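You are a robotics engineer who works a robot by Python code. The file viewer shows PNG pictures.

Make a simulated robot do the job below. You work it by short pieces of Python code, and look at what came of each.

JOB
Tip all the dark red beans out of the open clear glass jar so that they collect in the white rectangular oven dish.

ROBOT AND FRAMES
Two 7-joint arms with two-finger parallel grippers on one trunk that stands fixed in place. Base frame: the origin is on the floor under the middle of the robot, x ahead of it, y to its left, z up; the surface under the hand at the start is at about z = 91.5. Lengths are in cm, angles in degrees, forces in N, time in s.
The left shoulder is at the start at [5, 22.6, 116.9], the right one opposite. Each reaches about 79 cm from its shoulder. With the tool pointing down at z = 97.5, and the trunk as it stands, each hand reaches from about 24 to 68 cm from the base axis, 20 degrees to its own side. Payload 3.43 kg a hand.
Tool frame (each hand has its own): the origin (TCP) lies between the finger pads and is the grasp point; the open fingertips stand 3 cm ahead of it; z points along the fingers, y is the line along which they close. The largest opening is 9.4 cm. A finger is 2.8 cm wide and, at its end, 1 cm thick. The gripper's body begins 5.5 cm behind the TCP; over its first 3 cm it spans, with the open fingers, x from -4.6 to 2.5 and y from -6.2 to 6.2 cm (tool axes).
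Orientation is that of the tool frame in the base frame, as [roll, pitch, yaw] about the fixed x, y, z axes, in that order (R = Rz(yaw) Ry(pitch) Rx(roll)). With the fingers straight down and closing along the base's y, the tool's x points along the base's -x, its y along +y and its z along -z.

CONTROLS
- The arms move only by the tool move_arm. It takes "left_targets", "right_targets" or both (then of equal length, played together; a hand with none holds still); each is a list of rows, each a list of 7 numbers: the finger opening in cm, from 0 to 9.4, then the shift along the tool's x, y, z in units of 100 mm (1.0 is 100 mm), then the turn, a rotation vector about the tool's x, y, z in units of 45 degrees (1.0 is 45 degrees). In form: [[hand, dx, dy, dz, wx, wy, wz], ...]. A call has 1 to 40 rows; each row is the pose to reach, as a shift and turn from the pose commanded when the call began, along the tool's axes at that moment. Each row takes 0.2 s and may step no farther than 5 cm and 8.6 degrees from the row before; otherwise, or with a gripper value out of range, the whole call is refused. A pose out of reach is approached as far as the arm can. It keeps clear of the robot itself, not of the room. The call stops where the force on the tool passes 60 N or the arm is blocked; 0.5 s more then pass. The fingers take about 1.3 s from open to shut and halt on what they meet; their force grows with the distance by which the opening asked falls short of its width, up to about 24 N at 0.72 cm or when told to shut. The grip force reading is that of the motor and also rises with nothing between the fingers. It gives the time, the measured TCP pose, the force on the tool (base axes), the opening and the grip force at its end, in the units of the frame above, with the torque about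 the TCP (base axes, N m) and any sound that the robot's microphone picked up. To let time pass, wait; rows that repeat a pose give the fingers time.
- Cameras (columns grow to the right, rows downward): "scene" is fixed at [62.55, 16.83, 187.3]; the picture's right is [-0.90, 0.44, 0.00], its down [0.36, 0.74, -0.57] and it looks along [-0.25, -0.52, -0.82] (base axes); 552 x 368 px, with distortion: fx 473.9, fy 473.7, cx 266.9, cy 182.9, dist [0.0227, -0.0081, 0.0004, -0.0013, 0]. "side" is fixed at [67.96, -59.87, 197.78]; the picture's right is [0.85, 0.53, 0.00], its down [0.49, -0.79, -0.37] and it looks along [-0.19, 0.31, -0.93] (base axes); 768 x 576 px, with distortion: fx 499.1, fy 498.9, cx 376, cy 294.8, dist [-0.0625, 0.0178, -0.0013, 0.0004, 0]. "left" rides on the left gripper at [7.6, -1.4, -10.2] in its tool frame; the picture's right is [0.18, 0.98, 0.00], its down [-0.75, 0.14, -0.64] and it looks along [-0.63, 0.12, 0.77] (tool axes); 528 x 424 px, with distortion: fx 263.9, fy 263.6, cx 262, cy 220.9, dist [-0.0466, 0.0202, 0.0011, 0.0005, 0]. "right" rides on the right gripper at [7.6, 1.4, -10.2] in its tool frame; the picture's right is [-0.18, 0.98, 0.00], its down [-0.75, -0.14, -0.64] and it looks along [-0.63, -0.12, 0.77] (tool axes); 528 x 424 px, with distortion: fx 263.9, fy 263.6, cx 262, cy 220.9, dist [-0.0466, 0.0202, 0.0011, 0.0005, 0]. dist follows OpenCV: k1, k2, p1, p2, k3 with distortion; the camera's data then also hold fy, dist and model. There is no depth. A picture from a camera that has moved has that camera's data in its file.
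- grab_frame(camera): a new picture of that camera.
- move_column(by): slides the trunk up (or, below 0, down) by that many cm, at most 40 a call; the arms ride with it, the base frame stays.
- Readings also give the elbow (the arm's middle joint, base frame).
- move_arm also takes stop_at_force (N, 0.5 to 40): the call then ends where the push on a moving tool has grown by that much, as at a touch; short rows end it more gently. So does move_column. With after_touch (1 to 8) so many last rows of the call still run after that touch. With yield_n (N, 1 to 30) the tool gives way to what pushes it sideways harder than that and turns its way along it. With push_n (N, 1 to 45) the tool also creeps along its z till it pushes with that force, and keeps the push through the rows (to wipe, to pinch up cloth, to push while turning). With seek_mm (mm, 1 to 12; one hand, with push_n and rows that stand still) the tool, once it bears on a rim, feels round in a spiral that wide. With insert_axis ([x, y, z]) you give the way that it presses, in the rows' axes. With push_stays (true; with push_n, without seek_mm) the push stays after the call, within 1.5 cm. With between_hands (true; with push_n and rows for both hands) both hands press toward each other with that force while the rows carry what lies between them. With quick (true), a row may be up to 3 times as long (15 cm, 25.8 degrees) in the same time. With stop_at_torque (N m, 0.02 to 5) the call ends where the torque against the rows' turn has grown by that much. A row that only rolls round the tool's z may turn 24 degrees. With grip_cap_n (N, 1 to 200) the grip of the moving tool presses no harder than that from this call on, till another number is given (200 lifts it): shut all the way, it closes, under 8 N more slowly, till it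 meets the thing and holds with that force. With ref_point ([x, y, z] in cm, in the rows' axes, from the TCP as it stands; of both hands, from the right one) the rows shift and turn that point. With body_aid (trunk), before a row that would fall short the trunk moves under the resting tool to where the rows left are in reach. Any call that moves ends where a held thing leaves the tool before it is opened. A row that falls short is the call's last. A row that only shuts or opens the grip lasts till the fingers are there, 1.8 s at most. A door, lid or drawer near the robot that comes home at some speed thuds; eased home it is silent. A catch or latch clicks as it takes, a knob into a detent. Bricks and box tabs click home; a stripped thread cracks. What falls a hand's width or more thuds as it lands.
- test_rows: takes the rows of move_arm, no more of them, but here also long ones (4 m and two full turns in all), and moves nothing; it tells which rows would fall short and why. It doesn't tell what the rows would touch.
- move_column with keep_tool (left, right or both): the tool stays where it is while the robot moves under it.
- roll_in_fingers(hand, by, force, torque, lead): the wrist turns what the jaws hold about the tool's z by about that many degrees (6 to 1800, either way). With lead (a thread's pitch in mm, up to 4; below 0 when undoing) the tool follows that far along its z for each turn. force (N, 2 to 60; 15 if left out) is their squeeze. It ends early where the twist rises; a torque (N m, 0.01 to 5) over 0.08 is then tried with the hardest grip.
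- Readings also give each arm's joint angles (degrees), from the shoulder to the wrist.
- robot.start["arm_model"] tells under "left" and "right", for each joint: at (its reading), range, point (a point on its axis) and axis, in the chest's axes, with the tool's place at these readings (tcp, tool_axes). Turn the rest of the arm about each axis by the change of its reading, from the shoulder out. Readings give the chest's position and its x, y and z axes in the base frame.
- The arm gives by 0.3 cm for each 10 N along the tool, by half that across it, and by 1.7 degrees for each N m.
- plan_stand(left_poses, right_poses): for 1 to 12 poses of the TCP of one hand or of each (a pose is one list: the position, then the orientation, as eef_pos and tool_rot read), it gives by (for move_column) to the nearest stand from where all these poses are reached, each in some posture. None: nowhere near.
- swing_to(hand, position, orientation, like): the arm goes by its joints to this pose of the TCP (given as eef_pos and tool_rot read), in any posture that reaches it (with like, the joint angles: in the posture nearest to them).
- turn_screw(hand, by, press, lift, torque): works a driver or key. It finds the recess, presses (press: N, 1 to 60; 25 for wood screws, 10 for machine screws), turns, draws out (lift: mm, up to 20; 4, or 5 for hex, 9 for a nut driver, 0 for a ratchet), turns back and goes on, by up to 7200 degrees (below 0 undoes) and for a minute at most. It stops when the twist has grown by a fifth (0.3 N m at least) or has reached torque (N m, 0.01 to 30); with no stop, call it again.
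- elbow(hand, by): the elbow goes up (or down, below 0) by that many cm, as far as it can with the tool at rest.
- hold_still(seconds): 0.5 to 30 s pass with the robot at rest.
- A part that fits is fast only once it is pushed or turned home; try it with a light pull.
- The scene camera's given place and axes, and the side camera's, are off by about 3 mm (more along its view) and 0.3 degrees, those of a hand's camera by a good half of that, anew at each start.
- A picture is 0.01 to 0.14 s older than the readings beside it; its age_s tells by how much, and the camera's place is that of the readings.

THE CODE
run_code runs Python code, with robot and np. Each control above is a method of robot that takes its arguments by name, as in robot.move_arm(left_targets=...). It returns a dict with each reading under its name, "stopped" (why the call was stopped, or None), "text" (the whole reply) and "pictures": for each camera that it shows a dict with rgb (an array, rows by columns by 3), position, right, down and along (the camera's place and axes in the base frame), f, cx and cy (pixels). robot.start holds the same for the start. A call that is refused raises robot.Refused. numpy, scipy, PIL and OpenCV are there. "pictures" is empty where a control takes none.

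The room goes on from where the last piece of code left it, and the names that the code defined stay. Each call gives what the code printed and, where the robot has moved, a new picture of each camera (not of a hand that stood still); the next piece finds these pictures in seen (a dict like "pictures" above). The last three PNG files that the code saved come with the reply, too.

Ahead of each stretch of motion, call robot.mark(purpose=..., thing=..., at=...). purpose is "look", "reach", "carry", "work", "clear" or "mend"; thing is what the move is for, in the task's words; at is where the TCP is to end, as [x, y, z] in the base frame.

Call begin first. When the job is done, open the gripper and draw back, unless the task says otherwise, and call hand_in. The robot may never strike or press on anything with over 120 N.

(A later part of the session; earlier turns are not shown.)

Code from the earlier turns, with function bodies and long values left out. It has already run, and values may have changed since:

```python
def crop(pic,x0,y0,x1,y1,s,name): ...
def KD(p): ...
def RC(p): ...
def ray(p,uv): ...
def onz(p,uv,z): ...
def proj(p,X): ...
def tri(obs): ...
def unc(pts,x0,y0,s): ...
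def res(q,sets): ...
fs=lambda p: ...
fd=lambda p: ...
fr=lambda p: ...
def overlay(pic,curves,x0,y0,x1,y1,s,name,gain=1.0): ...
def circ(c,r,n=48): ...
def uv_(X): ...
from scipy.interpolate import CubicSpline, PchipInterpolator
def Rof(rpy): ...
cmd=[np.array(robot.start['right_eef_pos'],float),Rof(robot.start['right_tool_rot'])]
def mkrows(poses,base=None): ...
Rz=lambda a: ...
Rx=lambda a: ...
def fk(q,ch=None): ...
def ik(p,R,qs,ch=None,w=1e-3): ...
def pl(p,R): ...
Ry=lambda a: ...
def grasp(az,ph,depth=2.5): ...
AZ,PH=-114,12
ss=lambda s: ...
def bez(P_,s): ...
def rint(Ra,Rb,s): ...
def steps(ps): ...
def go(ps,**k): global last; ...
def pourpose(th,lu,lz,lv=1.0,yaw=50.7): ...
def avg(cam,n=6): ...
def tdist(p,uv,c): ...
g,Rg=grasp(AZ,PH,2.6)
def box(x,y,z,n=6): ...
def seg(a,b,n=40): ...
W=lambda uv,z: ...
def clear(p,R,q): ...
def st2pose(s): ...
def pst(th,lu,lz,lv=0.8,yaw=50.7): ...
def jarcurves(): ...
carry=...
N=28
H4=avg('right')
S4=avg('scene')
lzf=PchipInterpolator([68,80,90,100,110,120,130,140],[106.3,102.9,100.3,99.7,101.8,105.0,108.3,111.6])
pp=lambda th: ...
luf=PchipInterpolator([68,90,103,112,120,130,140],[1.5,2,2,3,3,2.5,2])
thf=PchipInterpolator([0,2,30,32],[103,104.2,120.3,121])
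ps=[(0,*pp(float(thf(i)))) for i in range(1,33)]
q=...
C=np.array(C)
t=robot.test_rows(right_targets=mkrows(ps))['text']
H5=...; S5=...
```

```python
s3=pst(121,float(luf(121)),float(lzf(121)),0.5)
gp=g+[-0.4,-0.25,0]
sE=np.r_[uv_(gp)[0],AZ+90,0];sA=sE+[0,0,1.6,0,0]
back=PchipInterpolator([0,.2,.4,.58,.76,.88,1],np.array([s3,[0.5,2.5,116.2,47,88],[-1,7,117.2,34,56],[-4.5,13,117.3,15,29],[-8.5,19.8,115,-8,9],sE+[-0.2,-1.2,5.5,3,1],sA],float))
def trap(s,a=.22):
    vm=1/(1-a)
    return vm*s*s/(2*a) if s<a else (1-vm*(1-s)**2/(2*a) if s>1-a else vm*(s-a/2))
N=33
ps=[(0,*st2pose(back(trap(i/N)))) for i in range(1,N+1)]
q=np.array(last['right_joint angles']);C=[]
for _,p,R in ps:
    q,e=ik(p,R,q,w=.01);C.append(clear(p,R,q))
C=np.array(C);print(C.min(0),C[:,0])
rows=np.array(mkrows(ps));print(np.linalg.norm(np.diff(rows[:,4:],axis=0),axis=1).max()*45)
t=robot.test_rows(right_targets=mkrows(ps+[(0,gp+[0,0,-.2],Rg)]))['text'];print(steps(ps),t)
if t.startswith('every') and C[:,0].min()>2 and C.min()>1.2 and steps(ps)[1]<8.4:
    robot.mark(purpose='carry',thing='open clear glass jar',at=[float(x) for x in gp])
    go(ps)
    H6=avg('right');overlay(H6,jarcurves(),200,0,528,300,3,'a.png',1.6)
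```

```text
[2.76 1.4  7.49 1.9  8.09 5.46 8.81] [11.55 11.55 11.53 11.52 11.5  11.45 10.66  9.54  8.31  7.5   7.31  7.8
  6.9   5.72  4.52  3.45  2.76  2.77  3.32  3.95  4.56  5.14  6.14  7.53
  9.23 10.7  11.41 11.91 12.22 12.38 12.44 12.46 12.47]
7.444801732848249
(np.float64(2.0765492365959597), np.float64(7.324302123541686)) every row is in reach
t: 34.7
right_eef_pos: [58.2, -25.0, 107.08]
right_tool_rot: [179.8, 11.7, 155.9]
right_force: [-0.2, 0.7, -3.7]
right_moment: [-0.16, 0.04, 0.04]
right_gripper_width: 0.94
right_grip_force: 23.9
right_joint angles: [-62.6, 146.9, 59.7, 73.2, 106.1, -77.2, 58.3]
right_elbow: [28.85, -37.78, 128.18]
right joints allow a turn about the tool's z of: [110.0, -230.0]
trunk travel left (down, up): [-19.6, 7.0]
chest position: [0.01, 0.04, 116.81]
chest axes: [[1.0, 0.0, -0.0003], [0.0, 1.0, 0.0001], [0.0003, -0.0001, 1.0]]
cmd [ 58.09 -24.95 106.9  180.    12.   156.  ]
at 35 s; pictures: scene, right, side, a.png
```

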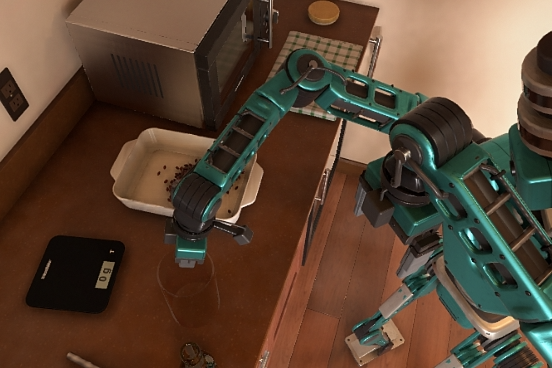

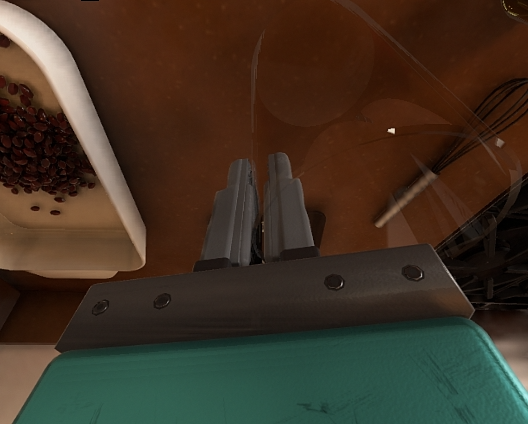

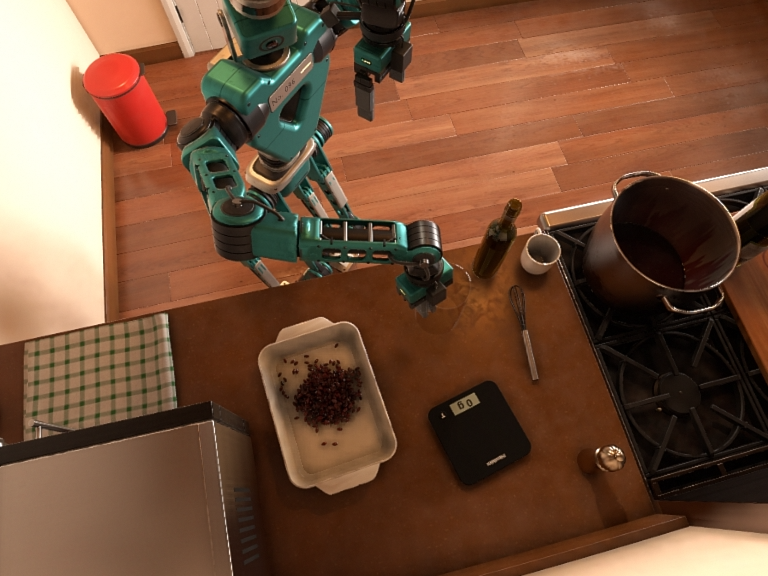

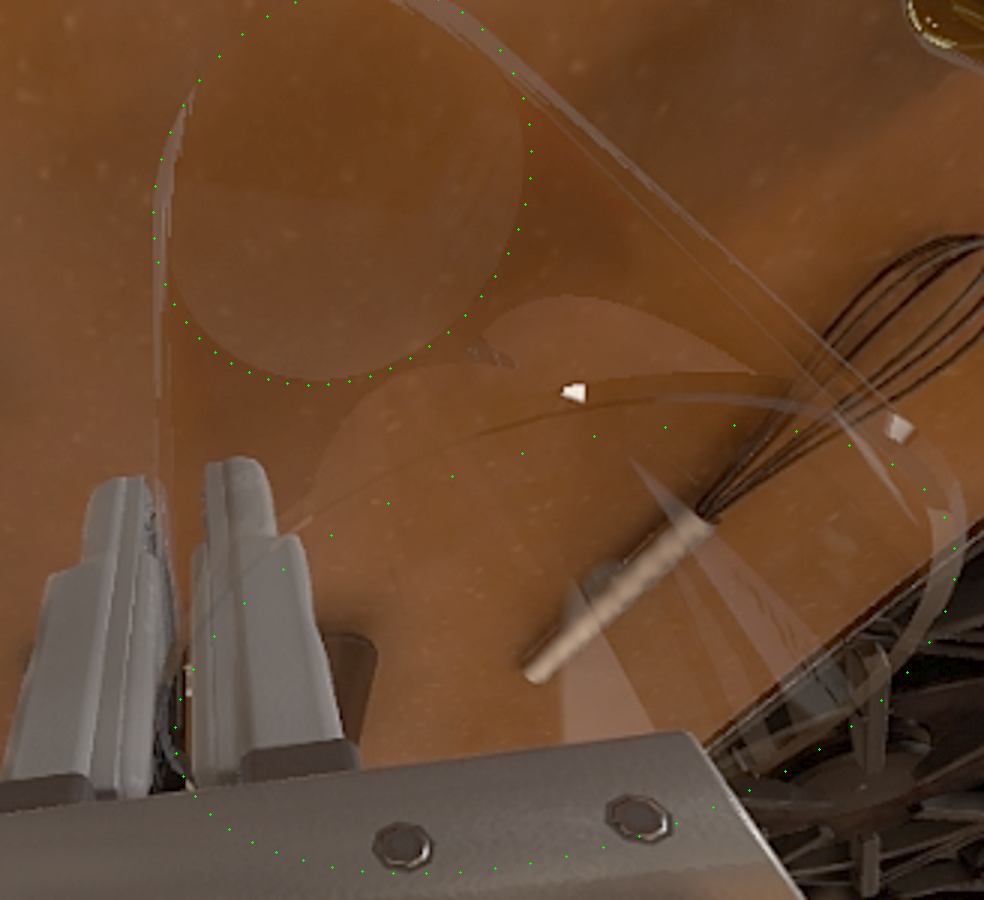

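```python
p0=cmd[0].copy()
ps=[(0,p0-[0,0,d],Rg) for d in (0.4,0.8,1.1,1.3,1.45,1.6,1.72,1.82)]
go(ps,stop_at_force=4)
```

```text
t: 36.9
right_eef_pos: [58.09, -24.97, 105.59]
right_tool_rot: [179.7, 11.7, 155.8]
right_force: [-0.3, 0.2, -2.4]
right_moment: [-0.1, 0.08, -0.04]
right_gripper_width: 0.94
right_grip_force: 23.8
right_joint angles: [-63.8, 146.6, 59.0, 74.1, 105.4, -75.3, 59.1]
right_elbow: [29.14, -38.03, 127.33]
right joints allow a turn about the tool's z of: [110.0, -230.0]
trunk travel left (down, up): [-19.6, 7.1]
chest position: [0.0, 0.04, 116.81]
chest axes: [[1.0, 0.0, -0.0002], [0.0, 1.0, 0.0001], [0.0002, -0.0001, 1.0]]
stopped in row 8 (right hand): the force on the tool changed by as much as was asked; the commanded pose now lies on the row's line, as far along as the tool got
cmd [ 58.09 -24.97 105.59 179.7   11.7  155.8 ]
at 37 s; pictures: scene, right, side
```

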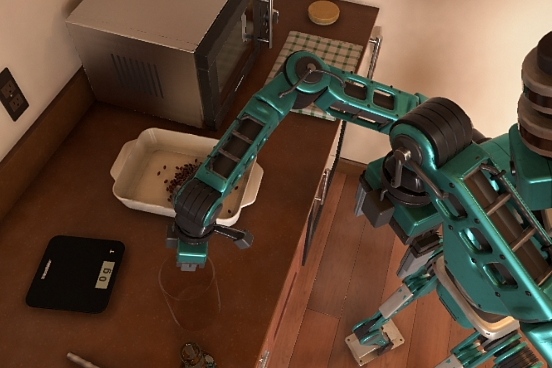

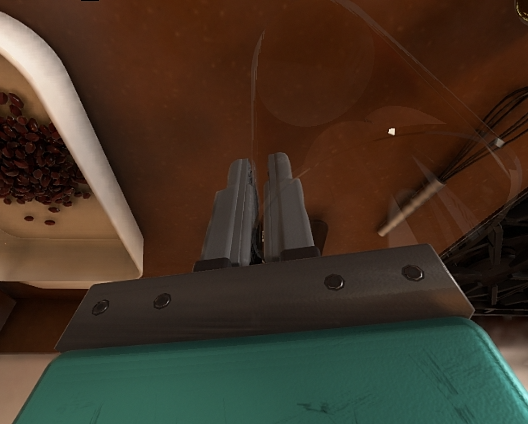

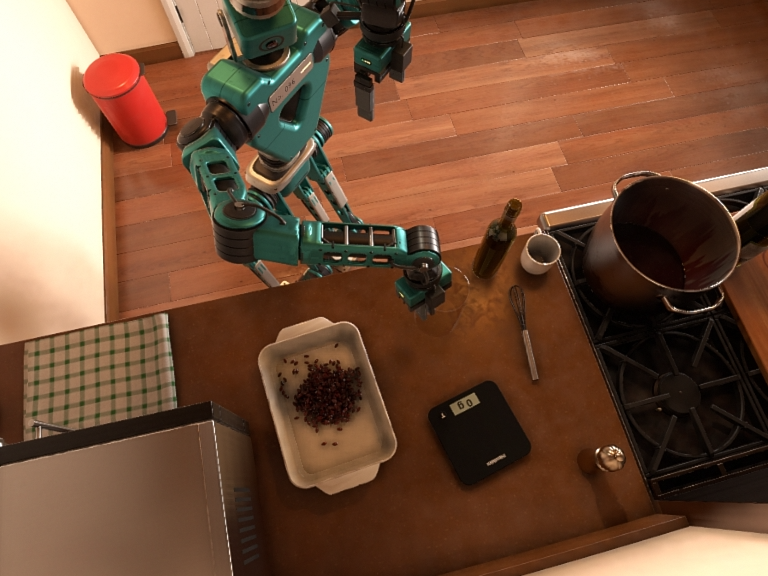

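```python
p0,R0=cmd[0].copy(),cmd[1].copy()
pe=np.array([45,-30,122.])
robot.mark(purpose='clear',thing='open clear glass jar',at=[float(x) for x in pe])
N=15
ps=[(3.8,p0,R0)]
for i in range(1,N+1):
    p=bez([p0,p0-8*R0[:,2],p0-14*R0[:,2],p0-17*R0[:,2]+[-2,-1,0],pe],ss(i/N))
    w=3.8+5.6*float(np.clip((p[2]-113.5)/7.5,0,1))
    ps.append((min(w,9.4),p,R0))
t=robot.test_rows(right_targets=mkrows(ps))['text'];print(steps(ps),t)
print(np.array(mkrows(ps))[:,:4])
if t.startswith('every') and steps(ps)[0]<4.9:
    go(ps)
    S7=avg('scene');D7=avg('side')
    overlay(S7,[],60,90,340,350,4,'a.png',1.6)
    overlay(D7,[],180,240,500,540,4,'b.png',1.6)
```

```text
(np.float64(2.2393442857485275), np.float64(0.0)) every row is in reach
[[ 3.8   0.    0.    0.  ]
 [ 3.8   0.   -0.   -0.04]
 [ 3.8   0.   -0.   -0.15]
 [ 3.8   0.   -0.   -0.32]
 [ 3.8   0.   -0.   -0.52]
 [ 3.8   0.01 -0.01 -0.74]
 [ 4.92  0.03 -0.03 -0.97]
 [ 6.4   0.05 -0.08 -1.18]
 [ 7.67  0.1  -0.14 -1.36]
 [ 8.67  0.16 -0.24 -1.51]
 [ 9.39  0.25 -0.37 -1.63]
 [ 9.4   0.35 -0.52 -1.71]
 [ 9.4   0.45 -0.69 -1.76]
 [ 9.4   0.54 -0.84 -1.79]
 [ 9.4   0.61 -0.95 -1.81]
 [ 9.4   0.63 -0.99 -1.81]]
t: 40.8
right_eef_pos: [44.93, -30.0, 121.92]
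right_tool_rot: [179.9, 12.1, 155.9]
right_force: [-0.3, 0.1, 0.4]
right_moment: [0.0, 0.01, -0.02]
right_gripper_width: 9.41
right_grip_force: 0.1
right_joint angles: [-36.9, 129.4, 61.8, 94.0, 111.7, -97.2, 61.1]
right_elbow: [18.38, -44.98, 132.78]
right joints allow a turn about the tool's z of: [120.0, -230.0]
trunk travel left (down, up): [-19.6, 7.1]
chest position: [0.04, 0.08, 116.89]
chest axes: [[1.0, 0.0, 0.0], [0.0, 1.0, 0.0001], [0.0, -0.0001, 1.0]]
cmd [ 45.  -30.  122.  179.7  11.7 155.8]
at 41 s; pictures: scene, right, side, a.png, b.png
```

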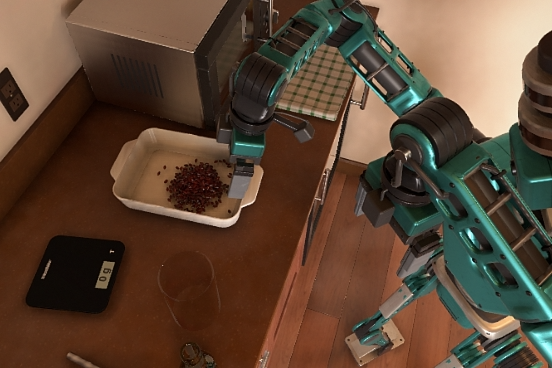

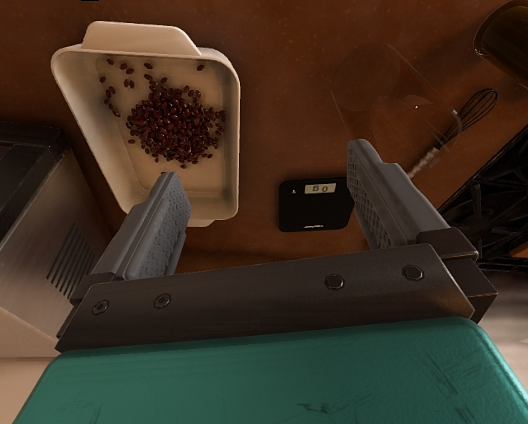

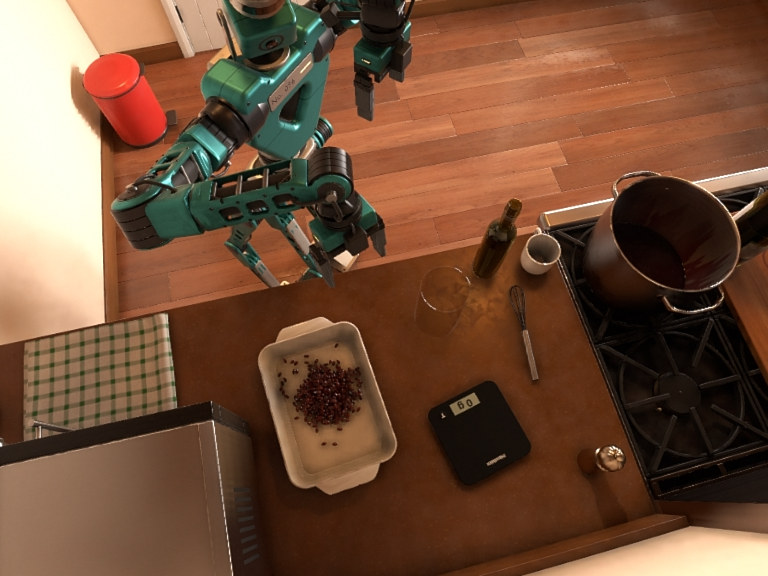

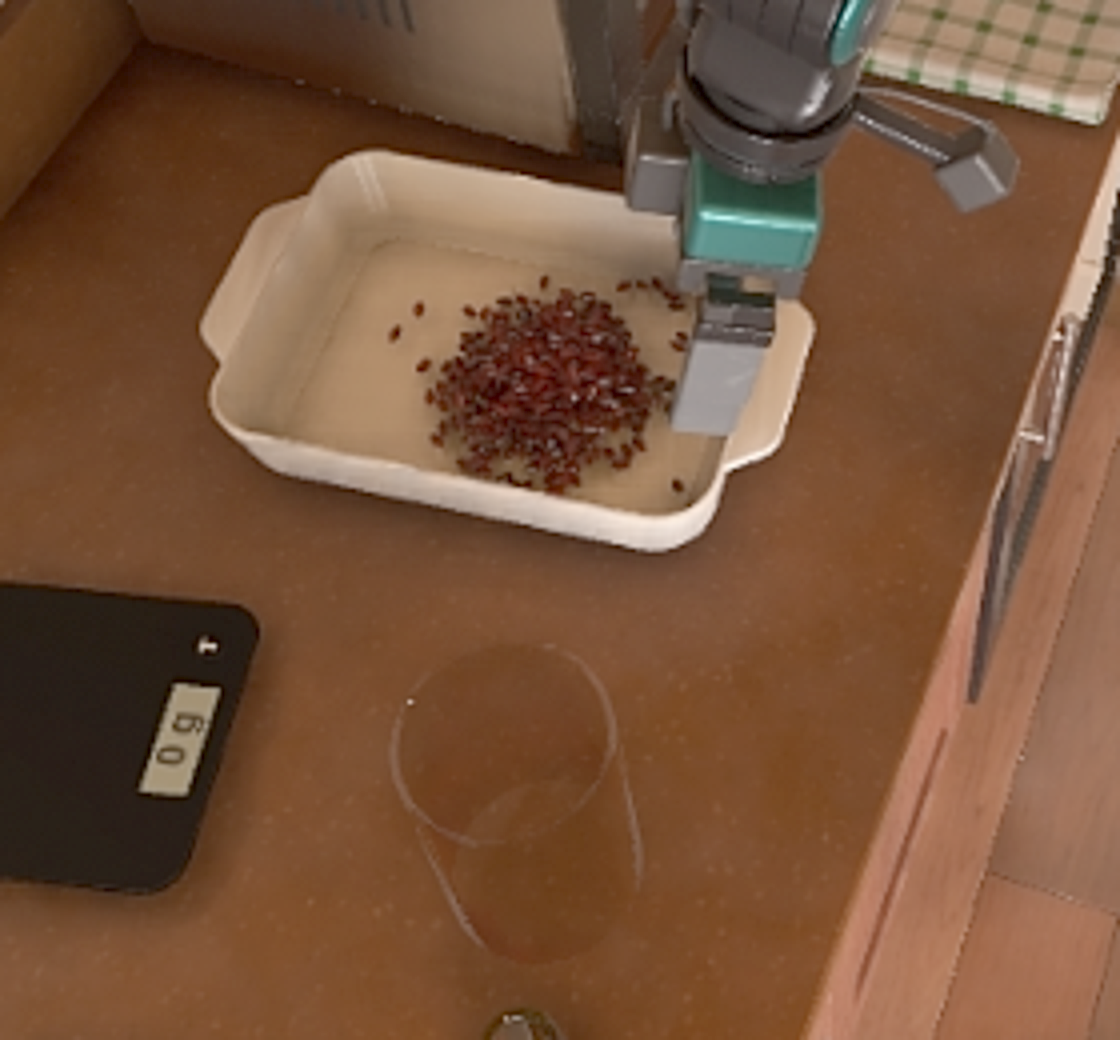

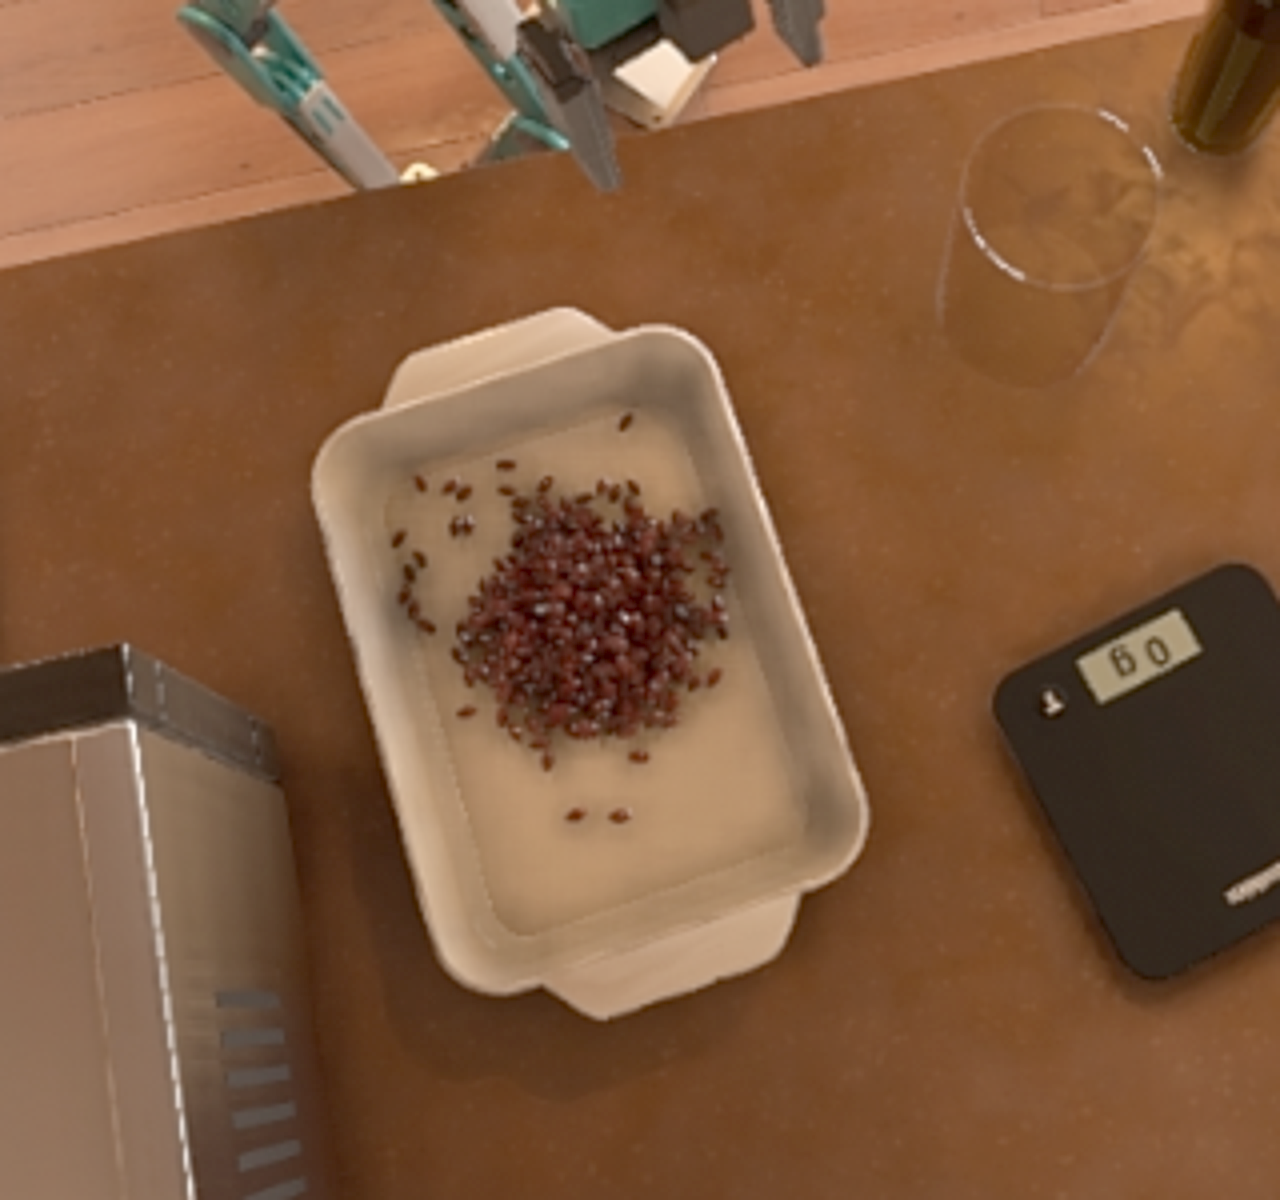

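Request:
hand_in()

```text
Handed in.
```

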